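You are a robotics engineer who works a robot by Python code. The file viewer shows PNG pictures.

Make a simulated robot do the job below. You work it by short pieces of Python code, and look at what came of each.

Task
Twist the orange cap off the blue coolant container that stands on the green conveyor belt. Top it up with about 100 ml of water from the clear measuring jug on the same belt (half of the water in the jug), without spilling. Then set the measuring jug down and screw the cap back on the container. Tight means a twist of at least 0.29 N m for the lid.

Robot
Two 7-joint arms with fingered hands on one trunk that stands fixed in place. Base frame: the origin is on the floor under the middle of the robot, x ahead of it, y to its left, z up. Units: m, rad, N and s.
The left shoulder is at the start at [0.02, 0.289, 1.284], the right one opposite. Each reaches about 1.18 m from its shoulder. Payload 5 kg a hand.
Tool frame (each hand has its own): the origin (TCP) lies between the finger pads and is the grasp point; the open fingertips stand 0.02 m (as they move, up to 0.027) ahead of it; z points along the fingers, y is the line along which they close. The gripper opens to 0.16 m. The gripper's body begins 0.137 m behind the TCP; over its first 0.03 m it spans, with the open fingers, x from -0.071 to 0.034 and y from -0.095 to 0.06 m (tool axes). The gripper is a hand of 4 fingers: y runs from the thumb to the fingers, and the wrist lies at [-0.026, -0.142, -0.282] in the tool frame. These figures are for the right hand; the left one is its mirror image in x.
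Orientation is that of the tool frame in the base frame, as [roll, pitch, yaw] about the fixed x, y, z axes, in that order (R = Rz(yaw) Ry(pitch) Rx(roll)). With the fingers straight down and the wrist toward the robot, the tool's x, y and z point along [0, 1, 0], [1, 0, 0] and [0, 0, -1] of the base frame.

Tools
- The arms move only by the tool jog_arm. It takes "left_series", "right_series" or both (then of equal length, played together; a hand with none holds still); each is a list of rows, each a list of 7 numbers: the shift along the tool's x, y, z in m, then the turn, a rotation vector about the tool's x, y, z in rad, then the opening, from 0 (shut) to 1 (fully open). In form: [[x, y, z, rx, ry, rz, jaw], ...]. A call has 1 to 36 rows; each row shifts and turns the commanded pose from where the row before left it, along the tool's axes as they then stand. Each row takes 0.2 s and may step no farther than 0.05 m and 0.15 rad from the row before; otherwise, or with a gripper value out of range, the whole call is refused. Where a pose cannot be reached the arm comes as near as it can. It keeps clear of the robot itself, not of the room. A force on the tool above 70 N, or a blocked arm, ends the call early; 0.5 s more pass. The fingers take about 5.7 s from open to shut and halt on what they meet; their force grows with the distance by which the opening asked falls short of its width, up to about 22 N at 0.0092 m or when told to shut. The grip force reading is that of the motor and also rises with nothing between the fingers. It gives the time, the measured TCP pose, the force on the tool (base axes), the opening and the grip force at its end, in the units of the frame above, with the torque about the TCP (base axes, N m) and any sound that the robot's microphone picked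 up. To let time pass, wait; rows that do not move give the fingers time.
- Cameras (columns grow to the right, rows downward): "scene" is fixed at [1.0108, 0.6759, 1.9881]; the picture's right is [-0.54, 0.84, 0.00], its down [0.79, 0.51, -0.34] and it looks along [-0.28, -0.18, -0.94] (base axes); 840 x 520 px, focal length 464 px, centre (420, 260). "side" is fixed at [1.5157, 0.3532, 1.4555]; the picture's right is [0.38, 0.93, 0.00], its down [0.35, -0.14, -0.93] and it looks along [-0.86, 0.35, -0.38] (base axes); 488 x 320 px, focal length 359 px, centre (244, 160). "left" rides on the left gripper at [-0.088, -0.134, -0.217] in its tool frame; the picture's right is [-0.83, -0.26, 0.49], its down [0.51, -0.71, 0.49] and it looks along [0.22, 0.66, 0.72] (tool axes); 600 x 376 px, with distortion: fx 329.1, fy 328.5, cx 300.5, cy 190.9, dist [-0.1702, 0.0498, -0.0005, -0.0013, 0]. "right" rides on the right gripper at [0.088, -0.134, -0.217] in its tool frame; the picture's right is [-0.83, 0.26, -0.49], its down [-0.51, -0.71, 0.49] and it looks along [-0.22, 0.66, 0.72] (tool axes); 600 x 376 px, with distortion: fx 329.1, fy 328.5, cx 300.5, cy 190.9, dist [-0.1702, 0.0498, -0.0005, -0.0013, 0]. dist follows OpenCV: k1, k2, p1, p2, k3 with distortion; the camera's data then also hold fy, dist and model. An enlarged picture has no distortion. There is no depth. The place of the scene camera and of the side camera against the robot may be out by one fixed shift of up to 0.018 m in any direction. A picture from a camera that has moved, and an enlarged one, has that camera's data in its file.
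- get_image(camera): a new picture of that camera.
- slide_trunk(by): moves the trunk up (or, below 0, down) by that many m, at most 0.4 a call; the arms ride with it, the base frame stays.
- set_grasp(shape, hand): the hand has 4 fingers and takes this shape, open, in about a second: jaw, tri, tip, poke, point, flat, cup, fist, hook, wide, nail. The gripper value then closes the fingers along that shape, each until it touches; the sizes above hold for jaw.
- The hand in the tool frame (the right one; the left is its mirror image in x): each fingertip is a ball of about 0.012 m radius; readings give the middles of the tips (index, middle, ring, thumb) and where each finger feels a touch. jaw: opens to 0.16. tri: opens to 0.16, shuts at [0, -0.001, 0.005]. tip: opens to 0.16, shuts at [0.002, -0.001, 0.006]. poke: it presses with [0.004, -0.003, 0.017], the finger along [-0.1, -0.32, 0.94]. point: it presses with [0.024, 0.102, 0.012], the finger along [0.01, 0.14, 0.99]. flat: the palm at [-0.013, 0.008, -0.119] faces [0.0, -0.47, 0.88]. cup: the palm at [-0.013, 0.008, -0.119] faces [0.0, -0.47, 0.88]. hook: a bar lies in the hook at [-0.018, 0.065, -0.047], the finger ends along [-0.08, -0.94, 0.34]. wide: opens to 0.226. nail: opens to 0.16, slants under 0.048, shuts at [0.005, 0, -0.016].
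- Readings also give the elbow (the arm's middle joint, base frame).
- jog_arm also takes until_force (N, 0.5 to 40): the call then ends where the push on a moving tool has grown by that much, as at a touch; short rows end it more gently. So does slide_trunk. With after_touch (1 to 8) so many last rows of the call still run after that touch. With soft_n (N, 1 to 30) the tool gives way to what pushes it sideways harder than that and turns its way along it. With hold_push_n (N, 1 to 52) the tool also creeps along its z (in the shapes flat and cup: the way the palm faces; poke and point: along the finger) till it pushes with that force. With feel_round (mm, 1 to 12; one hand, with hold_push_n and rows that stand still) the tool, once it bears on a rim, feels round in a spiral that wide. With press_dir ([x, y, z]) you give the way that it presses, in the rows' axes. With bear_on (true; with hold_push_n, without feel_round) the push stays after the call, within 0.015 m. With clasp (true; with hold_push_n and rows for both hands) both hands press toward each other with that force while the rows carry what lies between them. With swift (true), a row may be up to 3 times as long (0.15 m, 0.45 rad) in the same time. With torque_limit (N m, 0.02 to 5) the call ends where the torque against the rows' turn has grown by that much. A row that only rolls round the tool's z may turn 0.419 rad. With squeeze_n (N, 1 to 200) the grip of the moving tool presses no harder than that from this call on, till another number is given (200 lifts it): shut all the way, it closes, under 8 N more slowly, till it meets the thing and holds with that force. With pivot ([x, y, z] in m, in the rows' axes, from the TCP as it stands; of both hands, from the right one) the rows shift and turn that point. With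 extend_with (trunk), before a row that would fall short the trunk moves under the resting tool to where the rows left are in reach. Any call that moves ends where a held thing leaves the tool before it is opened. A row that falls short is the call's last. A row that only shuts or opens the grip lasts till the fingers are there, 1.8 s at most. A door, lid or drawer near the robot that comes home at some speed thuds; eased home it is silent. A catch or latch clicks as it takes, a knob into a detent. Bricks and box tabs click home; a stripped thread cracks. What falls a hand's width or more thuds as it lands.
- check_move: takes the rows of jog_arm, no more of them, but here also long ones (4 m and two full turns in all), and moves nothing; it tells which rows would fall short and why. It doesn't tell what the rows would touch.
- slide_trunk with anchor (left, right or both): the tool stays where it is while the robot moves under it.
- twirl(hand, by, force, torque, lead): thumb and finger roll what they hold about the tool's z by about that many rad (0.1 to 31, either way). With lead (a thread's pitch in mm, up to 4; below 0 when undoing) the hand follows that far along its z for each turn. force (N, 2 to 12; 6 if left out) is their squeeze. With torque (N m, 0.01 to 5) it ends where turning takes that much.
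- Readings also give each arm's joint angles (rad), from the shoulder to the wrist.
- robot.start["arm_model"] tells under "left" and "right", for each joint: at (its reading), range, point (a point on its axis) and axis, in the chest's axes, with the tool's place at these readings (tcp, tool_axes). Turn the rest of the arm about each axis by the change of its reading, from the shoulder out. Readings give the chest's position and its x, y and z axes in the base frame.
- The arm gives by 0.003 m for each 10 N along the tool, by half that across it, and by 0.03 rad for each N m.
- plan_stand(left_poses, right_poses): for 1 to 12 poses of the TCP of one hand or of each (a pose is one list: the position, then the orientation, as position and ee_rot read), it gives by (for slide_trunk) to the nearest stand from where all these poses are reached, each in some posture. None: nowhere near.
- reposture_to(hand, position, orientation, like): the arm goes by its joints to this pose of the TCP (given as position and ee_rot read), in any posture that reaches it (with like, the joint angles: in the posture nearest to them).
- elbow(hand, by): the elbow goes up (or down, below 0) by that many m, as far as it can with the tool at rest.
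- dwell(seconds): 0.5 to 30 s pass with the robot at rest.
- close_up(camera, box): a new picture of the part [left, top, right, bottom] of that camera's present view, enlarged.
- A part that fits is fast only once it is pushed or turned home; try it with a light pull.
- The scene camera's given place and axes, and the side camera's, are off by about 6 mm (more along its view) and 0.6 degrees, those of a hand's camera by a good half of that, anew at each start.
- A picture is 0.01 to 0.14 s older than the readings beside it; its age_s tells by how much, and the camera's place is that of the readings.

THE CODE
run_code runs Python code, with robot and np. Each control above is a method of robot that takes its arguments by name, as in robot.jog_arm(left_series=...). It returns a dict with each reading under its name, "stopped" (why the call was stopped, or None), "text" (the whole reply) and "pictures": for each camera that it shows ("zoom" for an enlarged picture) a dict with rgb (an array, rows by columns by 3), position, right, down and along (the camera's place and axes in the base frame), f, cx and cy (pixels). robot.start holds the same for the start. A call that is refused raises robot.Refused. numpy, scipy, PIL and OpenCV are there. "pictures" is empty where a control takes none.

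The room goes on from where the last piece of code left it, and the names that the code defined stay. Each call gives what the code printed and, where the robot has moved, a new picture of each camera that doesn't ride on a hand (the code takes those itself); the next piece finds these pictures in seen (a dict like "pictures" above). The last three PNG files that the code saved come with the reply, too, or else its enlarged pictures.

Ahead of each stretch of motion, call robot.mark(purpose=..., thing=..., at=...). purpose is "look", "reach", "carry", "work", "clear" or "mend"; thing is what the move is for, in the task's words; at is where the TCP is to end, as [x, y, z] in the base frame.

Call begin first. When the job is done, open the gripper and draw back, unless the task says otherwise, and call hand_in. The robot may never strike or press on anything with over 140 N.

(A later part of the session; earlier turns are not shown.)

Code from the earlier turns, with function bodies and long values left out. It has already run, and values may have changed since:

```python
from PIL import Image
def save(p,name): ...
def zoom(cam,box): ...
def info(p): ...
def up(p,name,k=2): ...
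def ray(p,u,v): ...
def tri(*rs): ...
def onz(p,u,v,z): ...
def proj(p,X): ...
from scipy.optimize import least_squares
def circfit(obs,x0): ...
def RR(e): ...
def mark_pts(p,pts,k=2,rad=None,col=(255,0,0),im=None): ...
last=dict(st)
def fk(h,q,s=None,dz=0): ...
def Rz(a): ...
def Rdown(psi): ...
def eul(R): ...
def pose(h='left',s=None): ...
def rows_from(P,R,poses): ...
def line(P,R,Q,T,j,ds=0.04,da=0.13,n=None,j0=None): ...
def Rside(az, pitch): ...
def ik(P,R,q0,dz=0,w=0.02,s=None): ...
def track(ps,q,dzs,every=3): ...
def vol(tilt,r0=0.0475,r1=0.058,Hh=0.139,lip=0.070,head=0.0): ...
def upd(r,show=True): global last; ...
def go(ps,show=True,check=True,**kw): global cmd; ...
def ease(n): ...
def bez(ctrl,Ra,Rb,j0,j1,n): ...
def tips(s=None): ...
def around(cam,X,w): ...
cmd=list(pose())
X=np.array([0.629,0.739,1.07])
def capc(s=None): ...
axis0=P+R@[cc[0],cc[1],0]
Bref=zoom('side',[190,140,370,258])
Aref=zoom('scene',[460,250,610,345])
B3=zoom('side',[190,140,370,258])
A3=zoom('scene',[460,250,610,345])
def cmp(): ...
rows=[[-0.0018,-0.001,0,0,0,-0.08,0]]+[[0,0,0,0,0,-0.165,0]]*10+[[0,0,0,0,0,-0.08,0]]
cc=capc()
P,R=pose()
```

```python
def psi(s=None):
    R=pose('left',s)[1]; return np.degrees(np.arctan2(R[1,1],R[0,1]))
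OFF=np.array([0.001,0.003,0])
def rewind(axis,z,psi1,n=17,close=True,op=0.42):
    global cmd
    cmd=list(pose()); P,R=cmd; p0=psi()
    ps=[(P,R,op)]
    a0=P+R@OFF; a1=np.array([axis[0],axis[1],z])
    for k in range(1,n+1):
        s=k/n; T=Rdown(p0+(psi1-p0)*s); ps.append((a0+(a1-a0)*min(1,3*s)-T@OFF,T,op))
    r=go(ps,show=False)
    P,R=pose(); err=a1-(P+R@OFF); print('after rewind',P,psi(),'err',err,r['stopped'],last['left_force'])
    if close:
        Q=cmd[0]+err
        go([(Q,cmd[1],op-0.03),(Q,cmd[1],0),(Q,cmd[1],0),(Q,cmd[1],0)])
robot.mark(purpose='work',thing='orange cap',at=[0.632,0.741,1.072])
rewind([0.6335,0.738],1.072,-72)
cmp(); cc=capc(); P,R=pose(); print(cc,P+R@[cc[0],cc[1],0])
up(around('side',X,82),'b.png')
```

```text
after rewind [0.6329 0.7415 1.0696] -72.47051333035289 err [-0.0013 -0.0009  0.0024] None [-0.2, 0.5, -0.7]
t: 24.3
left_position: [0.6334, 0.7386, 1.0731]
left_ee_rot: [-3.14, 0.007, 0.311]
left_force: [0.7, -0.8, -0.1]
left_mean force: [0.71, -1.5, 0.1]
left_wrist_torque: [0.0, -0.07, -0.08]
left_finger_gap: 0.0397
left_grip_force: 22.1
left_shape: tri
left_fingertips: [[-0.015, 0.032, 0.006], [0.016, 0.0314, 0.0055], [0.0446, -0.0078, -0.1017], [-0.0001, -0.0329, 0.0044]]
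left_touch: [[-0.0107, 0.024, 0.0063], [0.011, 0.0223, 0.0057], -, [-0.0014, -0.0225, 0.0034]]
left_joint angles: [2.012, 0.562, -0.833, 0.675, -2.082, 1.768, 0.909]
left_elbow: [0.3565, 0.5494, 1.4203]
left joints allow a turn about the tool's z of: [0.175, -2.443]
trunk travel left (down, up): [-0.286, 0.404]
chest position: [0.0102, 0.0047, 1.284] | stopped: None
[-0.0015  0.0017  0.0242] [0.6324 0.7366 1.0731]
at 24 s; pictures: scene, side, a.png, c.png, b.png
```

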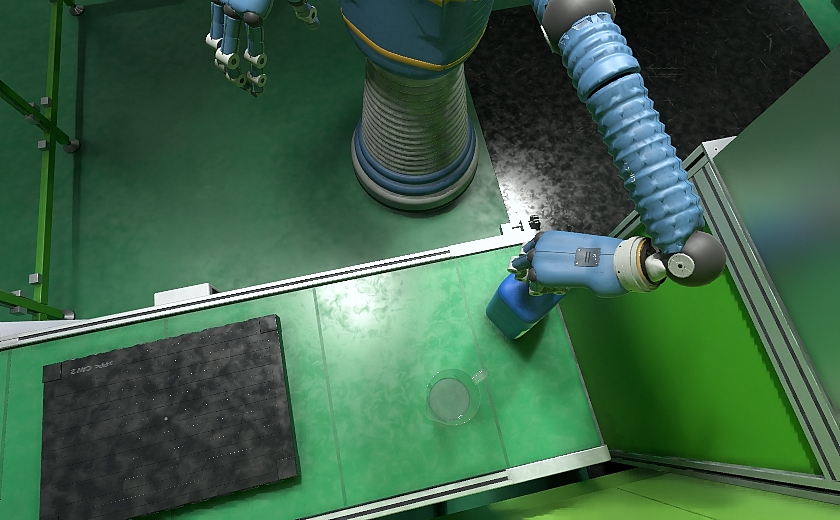

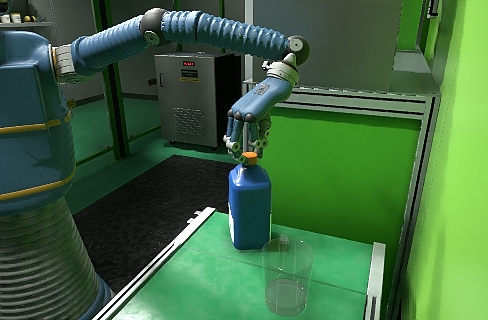

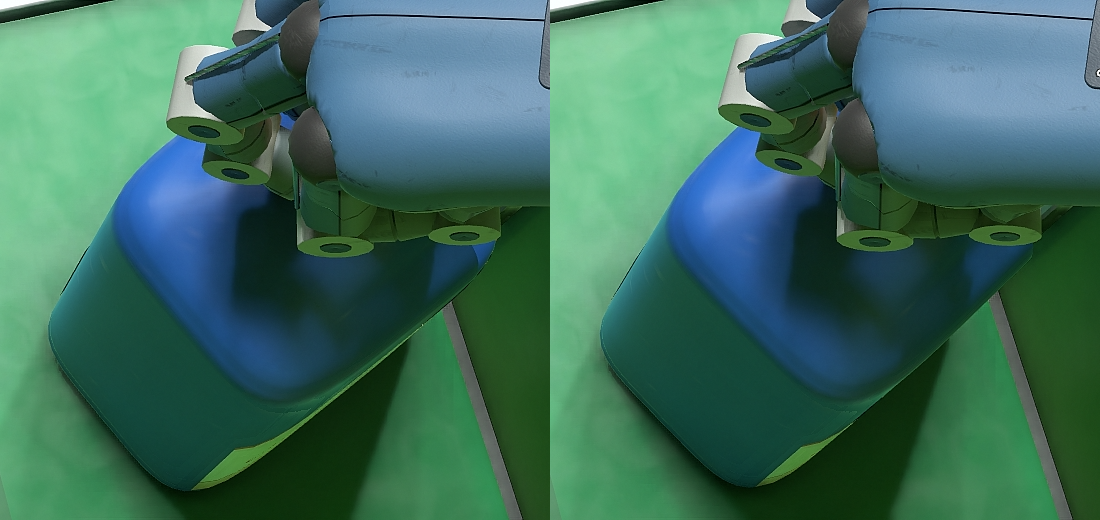

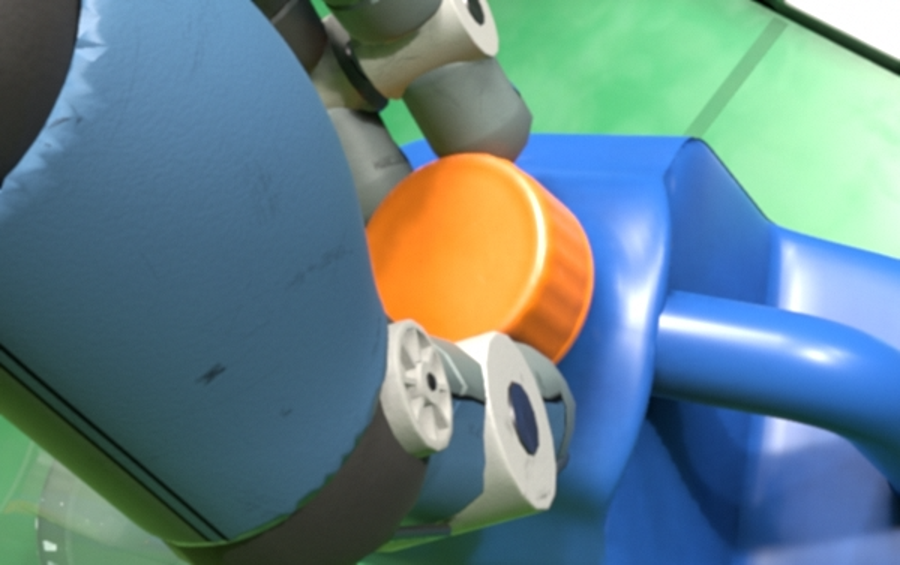

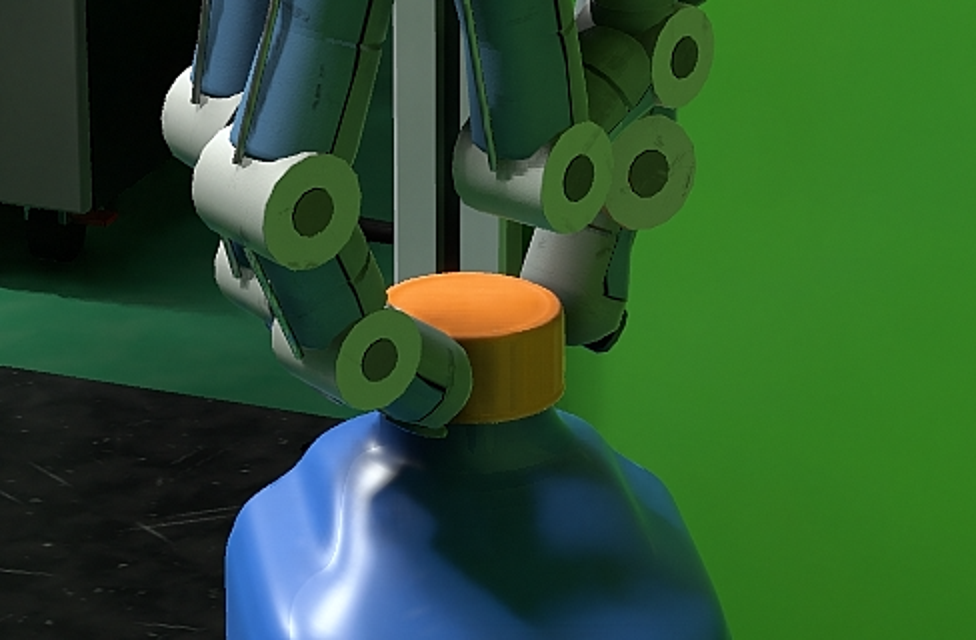

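```python
rows=[[0,0.0007,0,0,0,-0.08,0]]+[[0,0,0,0,0,-0.16,0]]*14+[[0,0,0,0,0,-0.08,0]]
print(robot.check_move(left_series=rows)['text'])
robot.mark(purpose='work',thing='orange cap',at=[0.633,0.735,1.074])
r=upd(robot.jog_arm(left_series=rows,hold_push_n=6,pivot=[-0.001,0.0017,0.0]))
cmp(); cc=capc(); P,R=pose(); print(cc,P+R@[cc[0],cc[1],0])
up(around('side',X,82),'b.png')
```

```text
every row is in reach
left fingertips at the last pose, as now bent (base frame): [[0.659, 0.761, 1.066], [0.631, 0.773, 1.066], [0.589, 0.75, 1.175], [0.618, 0.708, 1.069]]
t: 28.1
left_position: [0.6308, 0.7349, 1.0713]
left_ee_rot: [-3.141, 0.0, 2.71]
left_force: [2.7, 0.7, 6.8]
left_wrist_torque: [0.12, -0.03, -0.05]
left_finger_gap: 0.0405
left_grip_force: 22.4
left_shape: tri
left_fingertips: [[-0.0153, 0.0312, 0.0054], [0.0155, 0.03, 0.006], [0.0446, -0.0076, -0.1045], [-0.0001, -0.0329, 0.0044]]
left_touch: [[-0.0099, 0.0227, 0.0064], [0.0122, 0.0217, 0.006], -, [-0.0008, -0.0217, 0.0028]]
left_joint angles: [2.03, -0.202, -1.206, 1.714, -1.766, 0.646, 2.78]
left_elbow: [0.4205, 0.2285, 1.4707]
left joints allow a turn about the tool's z of: [2.618, 0.0]
trunk travel left (down, up): [-0.286, 0.404]
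chest position: [0.0091, 0.0036, 1.2825] | stopped: None
[0.0002 0.0016 0.0234] [0.6313 0.7365 1.0713]
at 28 s; pictures: scene, side, a.png, c.png, b.png
```

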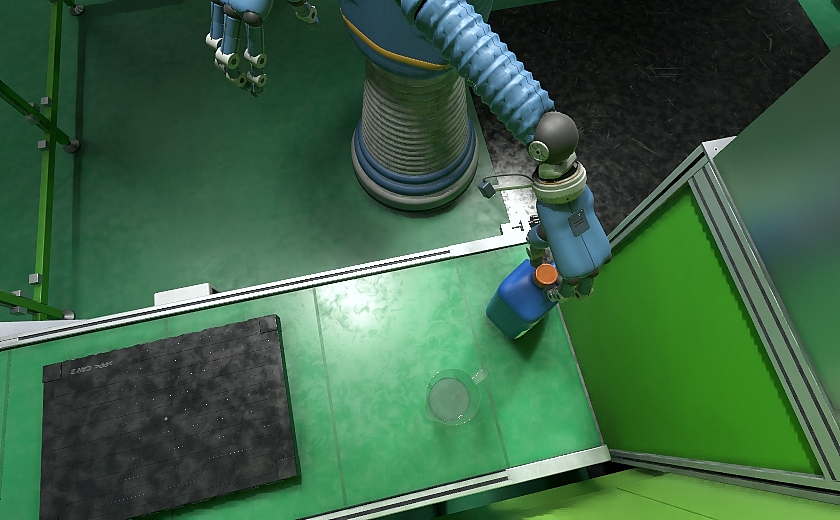

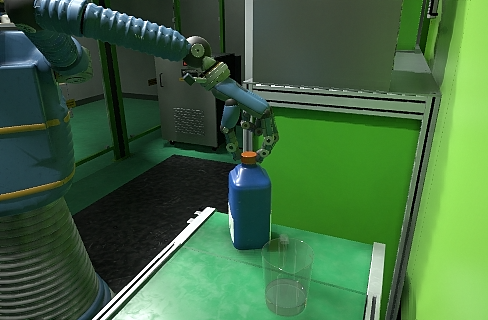

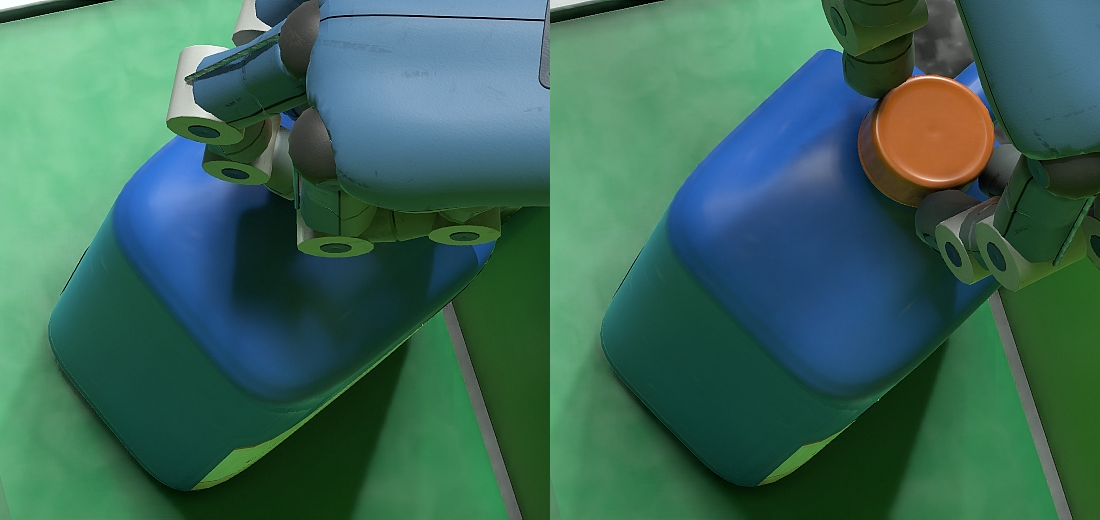

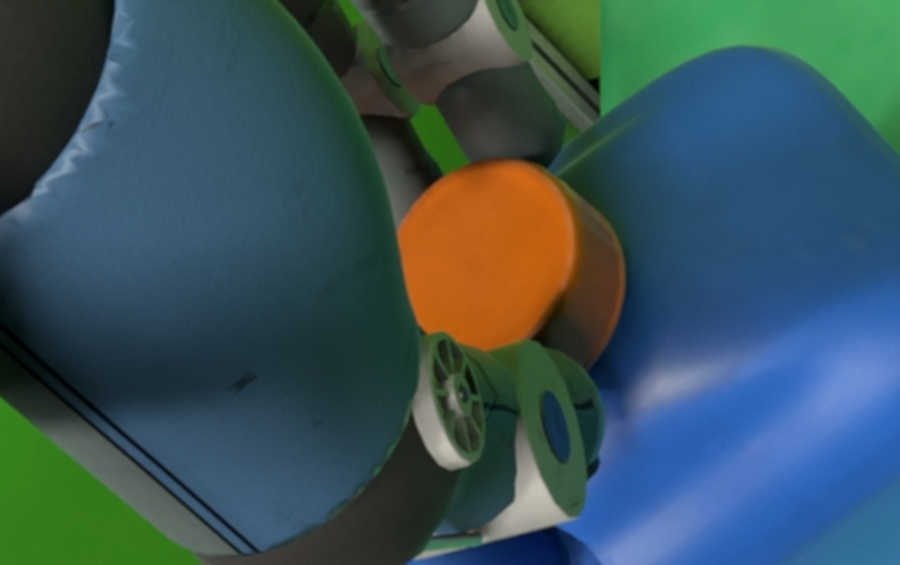

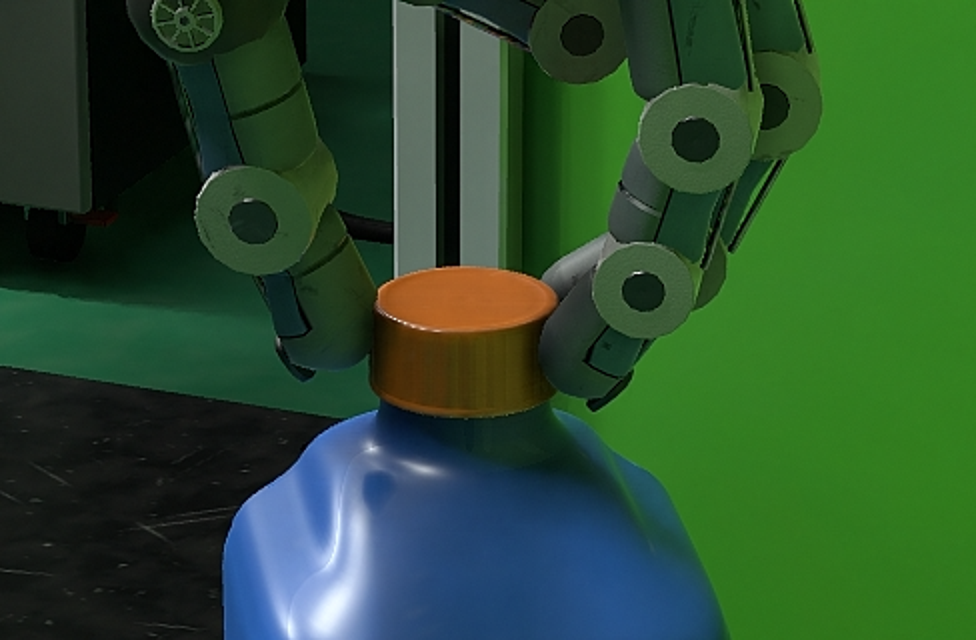

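```python
robot.mark(purpose='work',thing='orange cap',at=[0.632,0.735,1.076])
P,R=pose(); d=R.T@np.array([0.001,0.0003,0.0045])/3
r=upd(robot.jog_arm(left_series=[[*map(float,d),0,0,0,0]]*3+[[0]*7]*3))
up(around('side',X,82),'b.png')
```

```text
t: 29.4
left_position: [0.6303, 0.7349, 1.0733]
left_ee_rot: [-3.14, -0.007, 2.711]
left_force: [-1.4, 1.2, 0.7]
left_mean force: [0.17, 1.86, 1.27]
left_wrist_torque: [0.16, -0.01, 0.05]
left_finger_gap: 0.0389
left_grip_force: 22.3
left_shape: tri
left_fingertips: [[-0.0153, 0.0312, 0.0054], [0.0153, 0.0304, 0.0057], [0.0446, -0.0076, -0.1045], [0.0013, -0.0331, 0.0043]]
left_touch: [[-0.0104, 0.0225, 0.006], [0.0113, 0.0218, 0.0065], -, [-0.0011, -0.0219, 0.0031]]
left_joint angles: [2.025, -0.208, -1.211, 1.71, -1.777, 0.651, 2.793]
left_elbow: [0.425, 0.2279, 1.4681]
left joints allow a turn about the tool's z of: [2.618, 0.0]
trunk travel left (down, up): [-0.286, 0.404]
chest position: [0.0099, 0.0039, 1.2825] | stopped: None
at 29 s; pictures: scene, side, b.png
```

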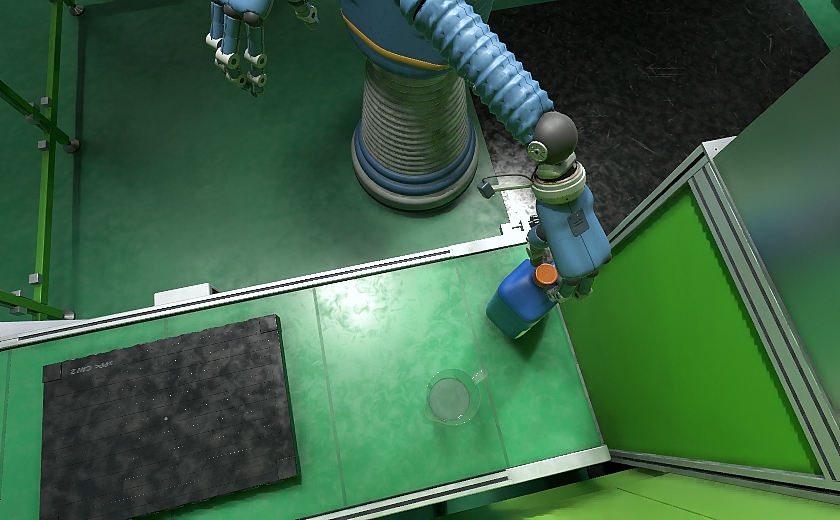

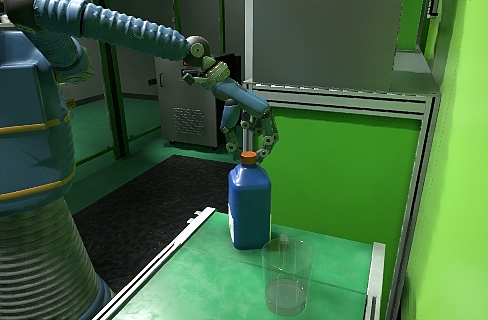

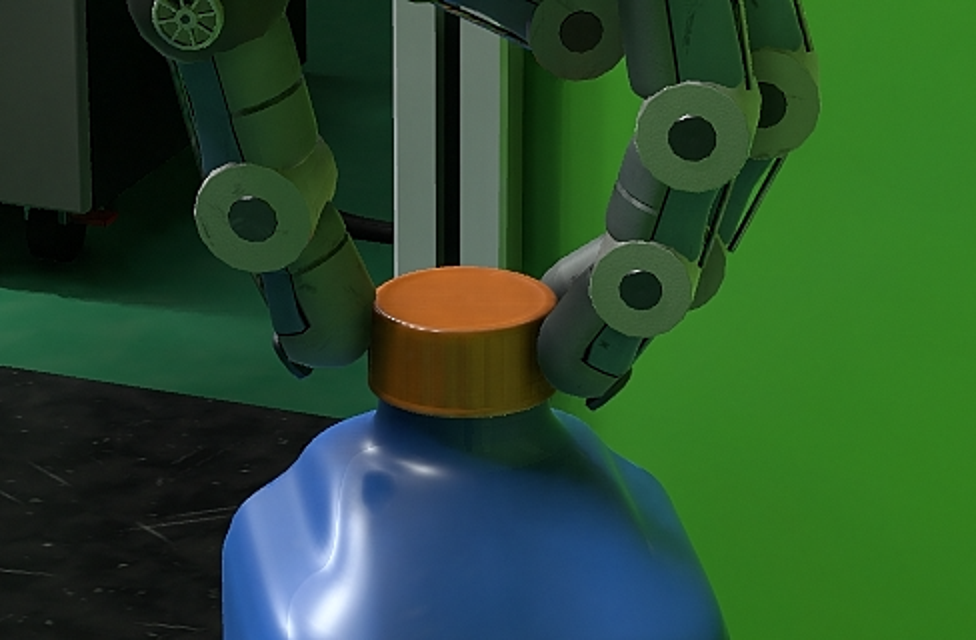

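```python
P,R=pose(); d=R.T@np.array([0.0,0.0002,0.0015])
robot.mark(purpose='work',thing='orange cap',at=[0.631,0.736,1.081])
r=upd(robot.jog_arm(left_series=[[*map(float,d),0,0,0,0]]*5+[[0]*7]*2,until_force=4))
up(around('side',X,82),'b.png')
```

```text
t: 30.7
left_position: [0.6303, 0.7354, 1.0731]
left_ee_rot: [-3.14, -0.007, 2.711]
left_force: [0.7, 1.6, -1.2]
left_wrist_torque: [0.09, -0.02, 0.03]
left_finger_gap: 0.0395
left_grip_force: 22.3
left_shape: tri
left_fingertips: [[-0.0153, 0.0312, 0.0054], [0.0152, 0.0297, 0.0064], [0.0446, -0.0076, -0.1045], [0.0013, -0.0331, 0.0043]]
left_touch: [[-0.009, 0.0231, 0.006], [0.0108, 0.0218, 0.0055], -, [-0.0008, -0.0231, 0.0037]]
left_joint angles: [2.025, -0.206, -1.213, 1.71, -1.775, 0.653, 2.789]
left_elbow: [0.4244, 0.2309, 1.4682]
left joints allow a turn about the tool's z of: [2.618, 0.0]
trunk travel left (down, up): [-0.286, 0.404]
chest position: [0.0101, 0.0041, 1.2825]
stopped in row 4 (left hand): the force on the tool changed by as much as was asked; the commanded pose now lies on the row's line, as far along as the tool got | stopped: stopped in row 4 (left hand): the force on the tool changed by as much as was asked; the commanded pose now lies on the row's line, as far along as the tool got
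at 31 s; pictures: scene, side, b.png
```

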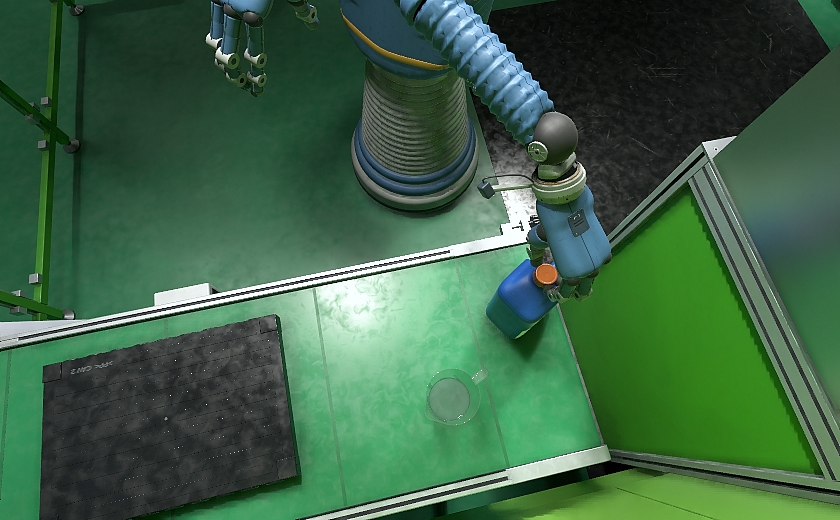

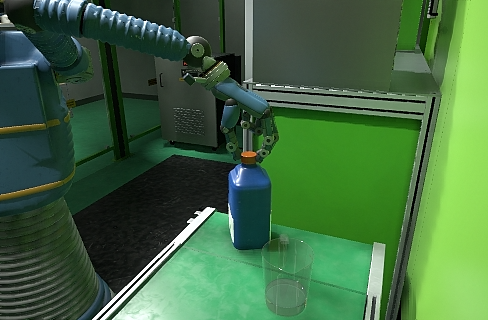

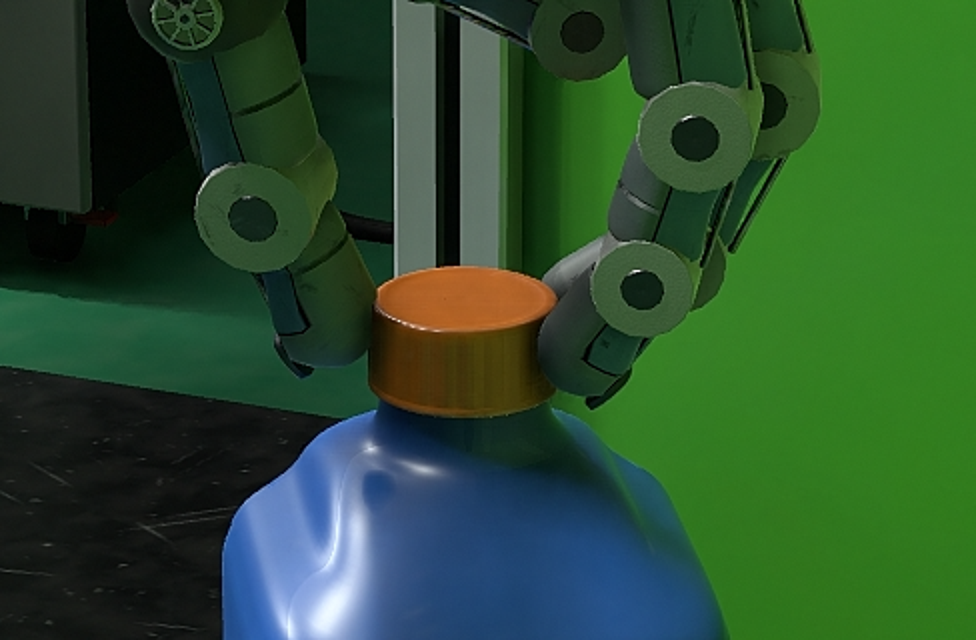

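```python
OFF=np.array([0.0,0.002,0])
def rewind(axis,z,psi1,n=17,op=0.42,gain=0.5):
    global cmd
    cmd=list(pose()); P,R=cmd; p0=psi()
    ps=[(P,R,op)]
    a0=P+R@OFF; a1=np.array([axis[0],axis[1],z])
    for k in range(1,n+1):
        s=k/n; T=Rdown(p0+(psi1-p0)*s); ps.append((a0+(a1-a0)*min(1,3*s)-T@OFF,T,op))
    r=go(ps,show=False)
    P,R=pose(); err=a1-(P+R@OFF); print('after rewind',P,psi(),'err',err,r['stopped'],last['left_force'])
    assert r['stopped'] is None
    Q=cmd[0]+err*gain
    r=go([(Q,cmd[1],op-0.03),(Q,cmd[1],0),(Q,cmd[1],0),(Q,cmd[1],0)],show=False); brief(r)
def brief(r):
    print({k:r.get(k) for k in ('t','left_position','left_ee_rot','left_force','left_mean force','left_wrist_torque','left_finger_gap','left_grip_force','left_touch','stopped')}, [l for l in r['text'].split('\n') if 'sound' in l or 'heard' in l])
robot.mark(purpose='work',thing='orange cap',at=[0.631,0.739,1.074])
rewind([0.6317,0.7375],1.074,-72)
cc=capc(); P,R=pose(); print(cc,P+R@[cc[0],cc[1],0])
assert abs(cc[2]-0.0238)<0.002 and np.hypot(cc[0],cc[1])<0.006
rows=[[0,0,0,0,0,-0.08,0]]+[[0,0,0,0,0,-0.16,0]]*14+[[0,0,0,0,0,-0.06,0]]
robot.mark(purpose='work',thing='orange cap',at=[0.631,0.735,1.074])
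r=upd(robot.jog_arm(left_series=rows,hold_push_n=5,pivot=[float(cc[0]),float(cc[1]),0.0]))
cmp(); cc=capc(); P,R=pose(); print(cc,P+R@[cc[0],cc[1],0])
up(around('side',X,82),'b.png')
```

```text
after rewind [0.6329 0.7397 1.0759] -72.12289341501976 err [-0.0018 -0.0003 -0.0019] None [-1.7, -0.2, 0.7]
{'t': 38.5, 'left_position': [0.6319, 0.7392, 1.0737], 'left_ee_rot': [3.135, 0.004, 0.313], 'left_force': [1.7, -2.1, 1.0], 'left_mean force': [0.67, -1.84, 0.1], 'left_wrist_torque': [-0.15, -0.01, 0.05], 'left_finger_gap': 0.0375, 'left_grip_force': 22.2, 'left_touch': [[-0.0118, 0.0227, 0.0057], [0.0111, 0.0221, 0.0045], None, [0.0009, -0.0221, 0.0023]], 'stopped': None} []
[-0.0009  0.0016  0.0238] [0.6315 0.7374 1.0737]
t: 42.1
left_position: [0.6294, 0.7352, 1.0727]
left_ee_rot: [-3.14, 0.01, 2.703]
left_force: [2.8, -2.1, 4.9]
left_wrist_torque: [0.03, -0.07, -0.02]
left_finger_gap: 0.037
left_grip_force: 22.2
left_shape: tri
left_fingertips: [[-0.0147, 0.0301, 0.007], [0.015, 0.031, 0.0058], [0.0461, -0.0068, -0.1041], [0.0, -0.0324, 0.004]]
left_touch: [[-0.011, 0.0224, 0.0055], [0.0112, 0.0214, 0.0047], -, [0.0015, -0.0219, 0.0031]]
left_joint angles: [2.033, -0.197, -1.208, 1.721, -1.74, 0.651, 2.747]
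left_elbow: [0.4239, 0.2343, 1.4764]
left joints allow a turn about the tool's z of: [2.618, 0.0]
trunk travel left (down, up): [-0.286, 0.404]
chest position: [0.0104, 0.0042, 1.2832] | stopped: None
[-0.0008  0.0014  0.0234] [0.6307 0.7361 1.0727]
at 42 s; pictures: scene, side, a.png, c.png, b.png
```

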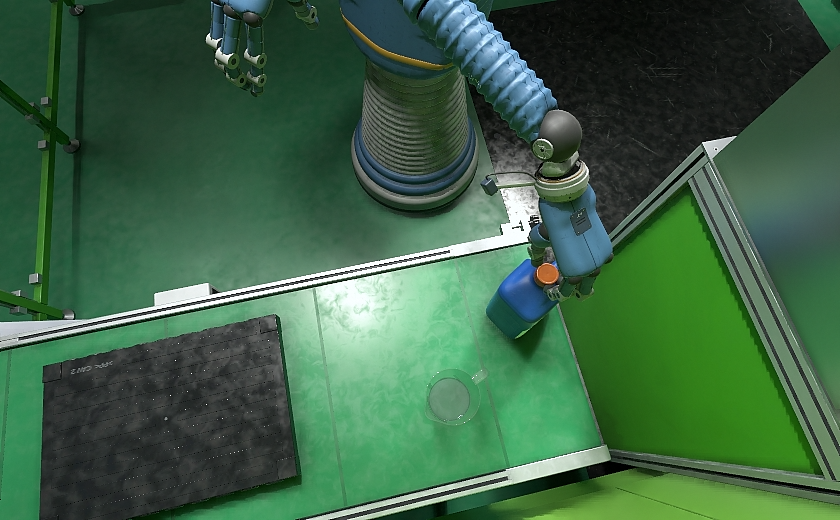

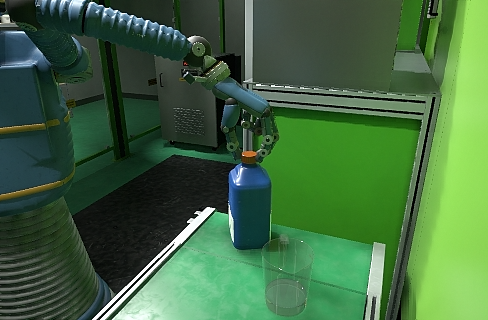

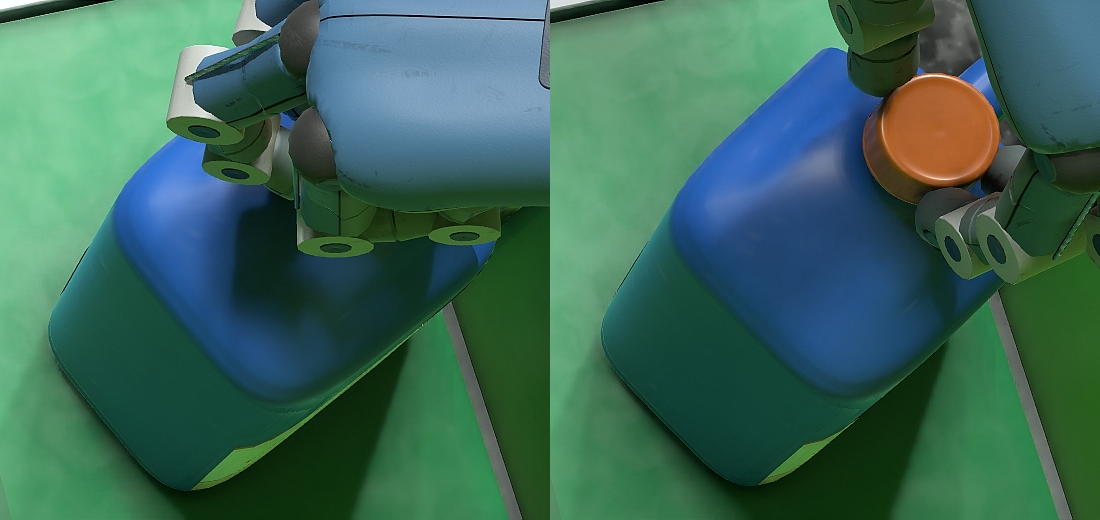

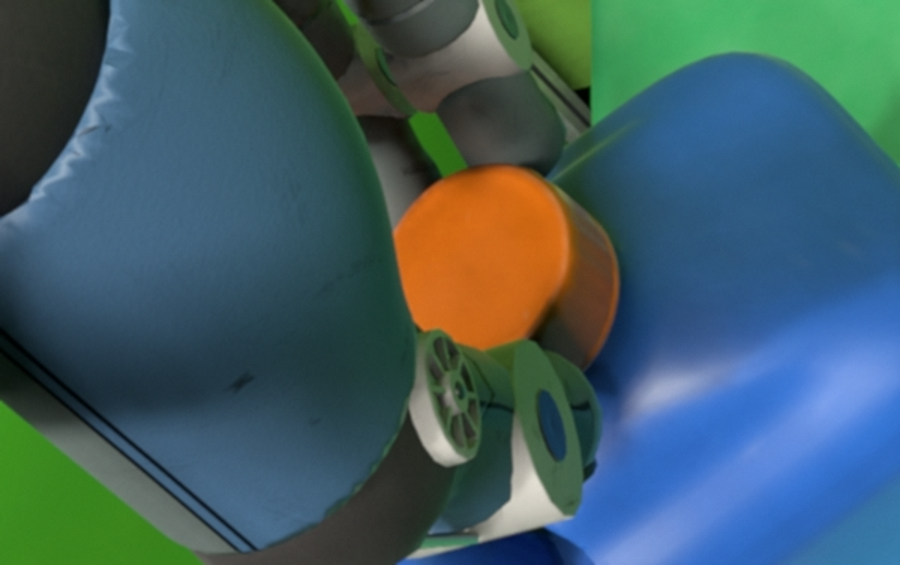

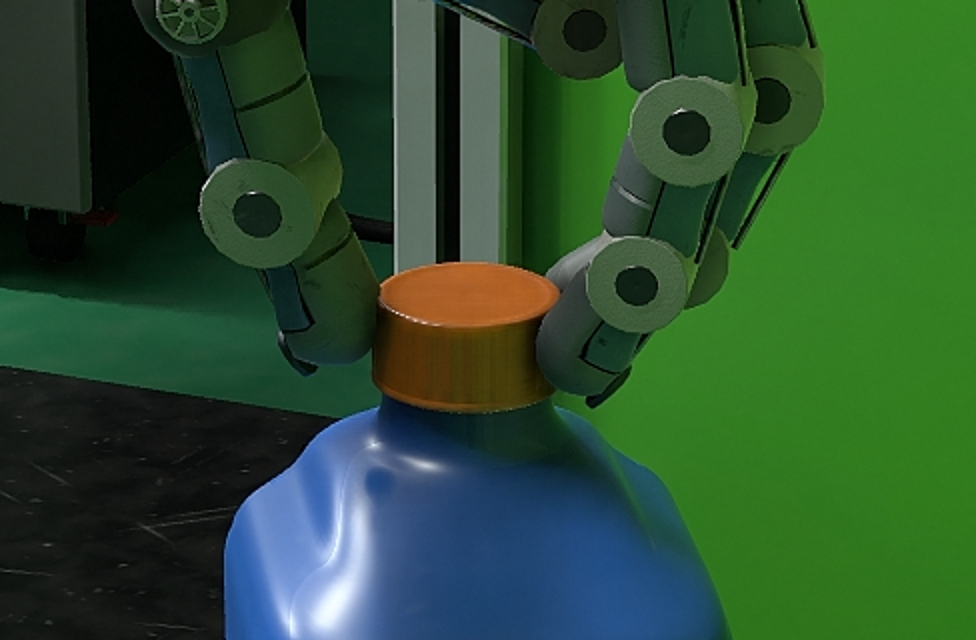

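```python
Pseat,Rseat=pose(); Cseat=around('left',X,220); Bseat=around('side',X,82)
def trylift(pre,total=0.024,uf=8):
    P,R=pose(); d0=R.T@np.array([pre[0],pre[1],0.003]); d=R.T@np.array([0,0,0.002]); d2=R.T@np.array([0,0,0.004])
    return upd(robot.jog_arm(left_series=[[*map(float,d0),0,0,0,0]]+[[*map(float,d),0,0,0,0]]*5+[[*map(float,d2),0,0,0,0]]*5,until_force=uf))
robot.mark(purpose='work',thing='orange cap',at=[0.631,0.735,1.103])
r=trylift([0.001,-0.0003],uf=9)
up(around('side',X,82),'b.png')
```

```text
t: 43.8
left_position: [0.6313, 0.7352, 1.0836]
left_ee_rot: [-3.136, -0.002, 2.696]
left_force: [2.5, -0.8, -1.5]
left_wrist_torque: [0.0, -0.05, -0.01]
left_finger_gap: 0.0372
left_grip_force: 22.1
left_shape: tri
left_fingertips: [[-0.0154, 0.0302, 0.0077], [0.015, 0.031, 0.0058], [0.0461, -0.0068, -0.1041], [0.0, -0.0324, 0.004]]
left_touch: [[-0.0106, 0.0213, 0.0059], [0.0116, 0.0215, 0.0063], -, [0.0003, -0.021, 0.0028]]
left_joint angles: [2.037, -0.206, -1.225, 1.712, -1.77, 0.674, 2.766]
left_elbow: [0.4224, 0.2287, 1.4719]
left hand out of reach, approached as far as the arm can: row 7 (row 7: the arm would meet the other arm; short by 0.004 m and 0.0 rad)
left joints allow a turn about the tool's z of: [2.618, 0.0]
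trunk travel left (down, up): [-0.286, 0.404]
chest position: [0.0094, 0.0027, 1.2825] | stopped: None
at 44 s; pictures: scene, side, b.png
```

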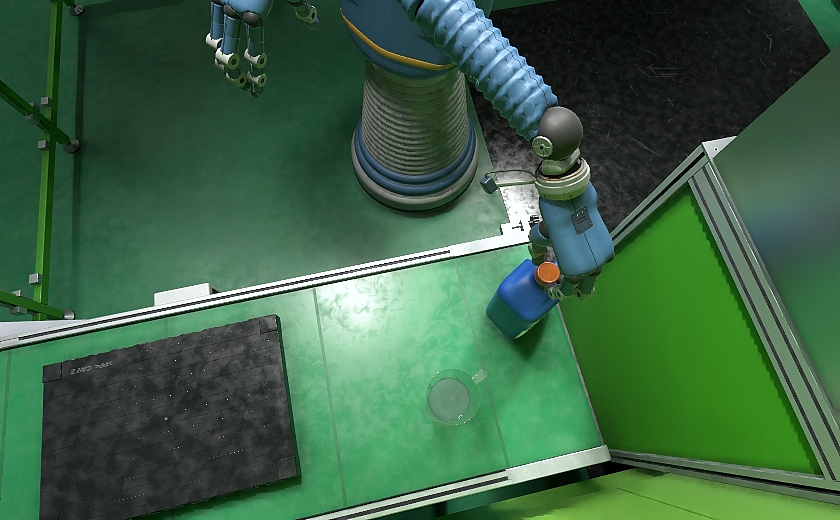

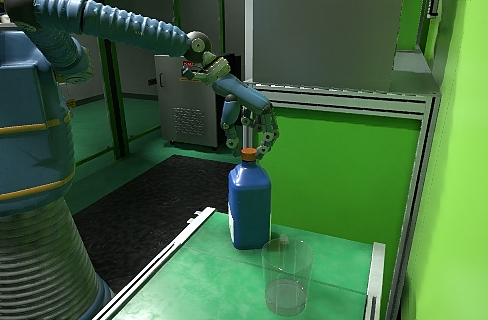

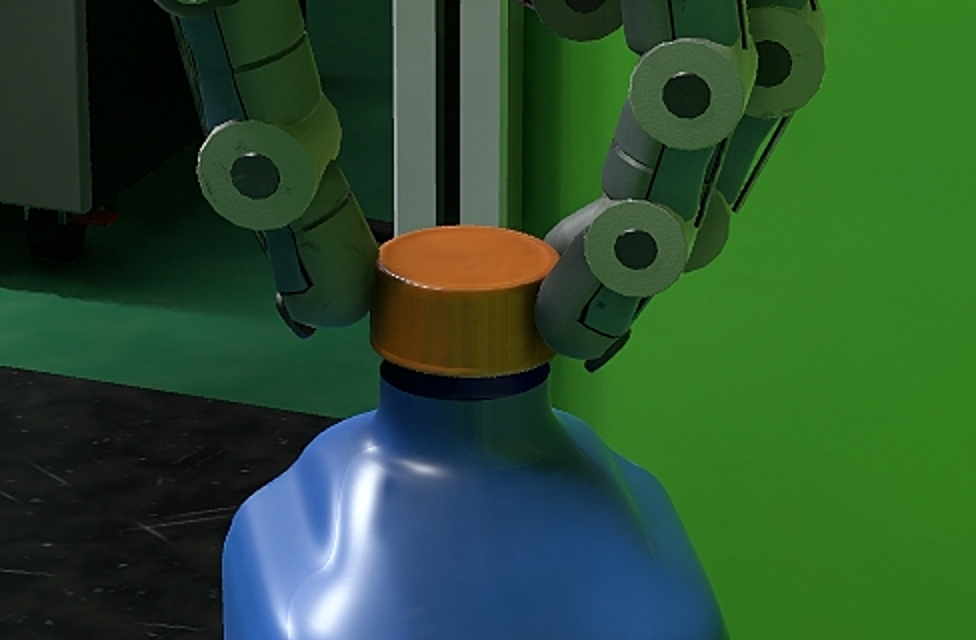

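```python
cmd=list(pose()); P,R=cmd
capspot=np.array([0.78,0.53])
ps=[(P,R,0)]*3+[(P+[0.0005,-0.0002,d],R,0) for d in (0.003,0.007,0.013,0.022)]
P1=ps[-1][0]
ps+=bez([P1,P1+[0.01,-0.01,0.04],[*capspot,1.14],[*capspot,1.07]],R,Rdown(25),0,0,14)
rowsL=rows_from(P,R,ps)
Pr,Rr=pose('right')
pr=bez([Pr,[0.56,-0.22,1.275]],Rr,Rr,1,1,12); pr+=[pr[-1]]*(len(ps)-12)
rowsR=rows_from(Pr,Rr,pr)
ck=robot.check_move(left_series=rowsL,right_series=rowsR); print(ck['text'])
assert 'fall short' not in ck['text']
robot.mark(purpose='carry',thing='orange cap',at=[0.78,0.53,0.828])
r=upd(robot.jog_arm(left_series=rowsL,right_series=rowsR)); print(r['right_position'],r['right_elbow'])
Xm=np.array([0.624,0.737,1.06])
A4=around('scene',Xm,140);B4=around('side',Xm,82); save(A4,'a.png'); up(B4,'b.png')
```

```text
every row is in reach
left fingertips at the last pose, as now bent (base frame): [[0.813, 0.531, 1.064], [0.8, 0.558, 1.065], [0.752, 0.57, 1.174], [0.749, 0.518, 1.066]]
right fingertips at the last pose, as now bent (base frame): [[0.65, -0.21, 1.272], [0.651, -0.24, 1.271], [0.652, -0.269, 1.277], [0.466, -0.222, 1.274]]
t: 49.2
left_position: [0.7792, 0.5322, 1.0714]
left_ee_rot: [3.138, 0.002, 2.01]
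left_force: [-0.2, -0.5, 0.3]
left_wrist_torque: [0.0, 0.03, 0.01]
left_finger_gap: 0.0373
left_grip_force: 21.8
left_shape: tri
left_fingertips: [[-0.0149, 0.0305, 0.0066], [0.015, 0.031, 0.0058], [0.0461, -0.0068, -0.1041], [0.0008, -0.0324, 0.0045]]
left_touch: [[-0.0104, 0.0226, 0.0058], [0.0106, 0.022, 0.005], -, [0.0002, -0.0221, 0.0024]]
left_joint angles: [2.248, -0.211, -0.764, 1.613, -1.735, 0.527, 2.239]
left_elbow: [0.381, 0.2188, 1.5407]
left joints allow a turn about the tool's z of: [1.92, -0.349]
right joints allow a turn about the tool's z of: [5.585, -0.698]
trunk travel left (down, up): [-0.286, 0.404]
chest position: [0.0092, -0.0, 1.2836] | stopped: None
[0.5589, -0.2228, 1.2767] [0.1935, -0.603, 1.5537]
at 49 s; pictures: scene, side, a.png, b.png
```

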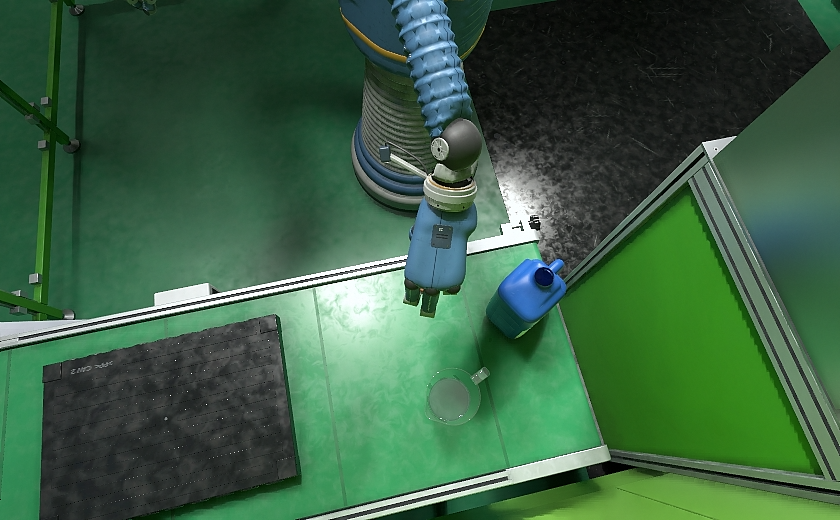

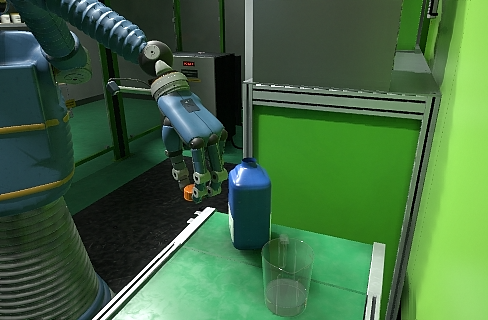

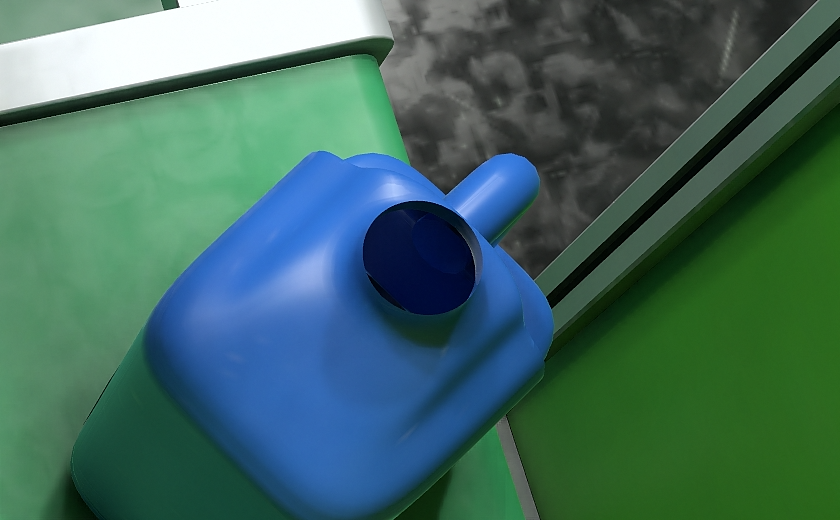

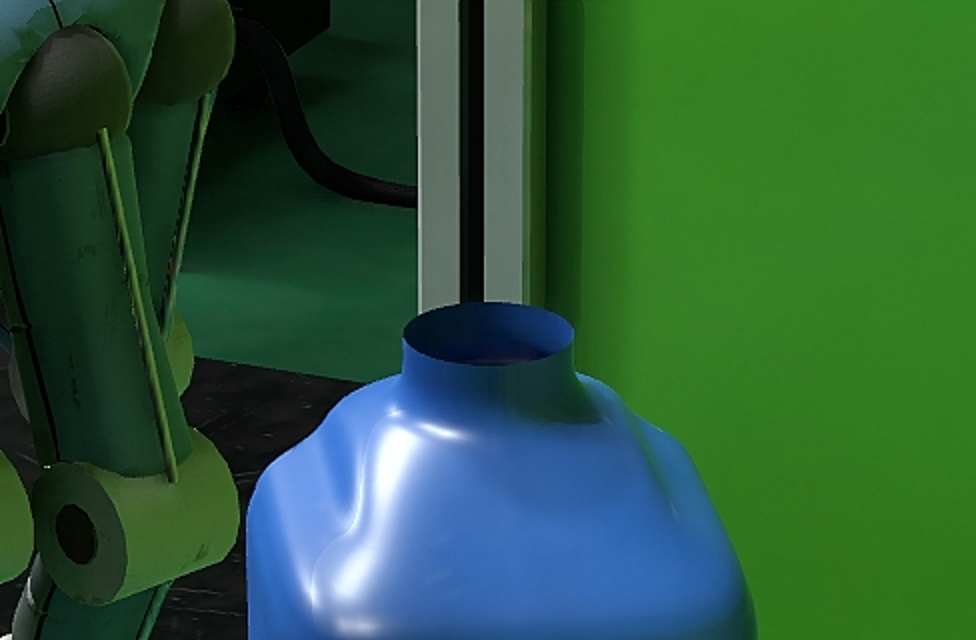

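```python
mouth_cam,e=tri(ray(A4,422,258),ray(B4,489/2,334/2)); print('mouth',mouth_cam,e)
L5=robot.get_image(camera='left')['pictures']['left']; J5=around('left',np.array([0.93,0.704,0.88]),230)
r=upd(robot.slide_trunk(by=-0.2),False); brief(r)
J6=around('left',np.array([0.93,0.704,0.88]),280)
cmd=list(pose())
brief(go(line(cmd[0],cmd[1],[*capspot,0.846],Rdown(25),0,n=2)+line([*capspot,0.846],Rdown(25),[*capspot,0.812],Rdown(25),0,ds=0.002),until_force=3,show=False))
up(around('left',pose()[0],220),'c.png',1.5); up(J5,'a.png',1.5); up(around('side',pose()[0],100),'b.png')
```

```text
mouth [0.6205 0.7361 1.0559] [0.0005, 0.0005]
{'t': 52.2, 'left_position': [0.7777, 0.532, 0.8719], 'left_ee_rot': [3.137, 0.002, 2.01], 'left_force': [1.2, 0.8, -0.4], 'left_mean force': None, 'left_wrist_torque': [-0.02, 0.02, -0.04], 'left_finger_gap': 0.0373, 'left_grip_force': 21.8, 'left_touch': [[-0.0107, 0.0221, 0.0061], [0.0113, 0.0224, 0.0048], None, [0.0011, -0.0221, 0.0032]], 'stopped': None} []
{'t': 56.6, 'left_position': [0.78, 0.5278, 0.8205], 'left_ee_rot': [3.141, -0.001, 2.008], 'left_force': [0.7, -0.1, 1.0], 'left_mean force': None, 'left_wrist_torque': [0.0, 0.05, -0.01], 'left_finger_gap': 0.0365, 'left_grip_force': 22.0, 'left_touch': [[-0.0111, 0.0211, 0.0053], [0.0101, 0.0227, 0.0053], None, [0.0012, -0.0223, 0.0041]], 'stopped': "stopped in row 16 (left hand): the force on the tool changed by as much as was asked; the commanded pose now lies on the row's line, as far along as the tool got"} []
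at 57 s; pictures: scene, side, c.png, a.png, b.png
```

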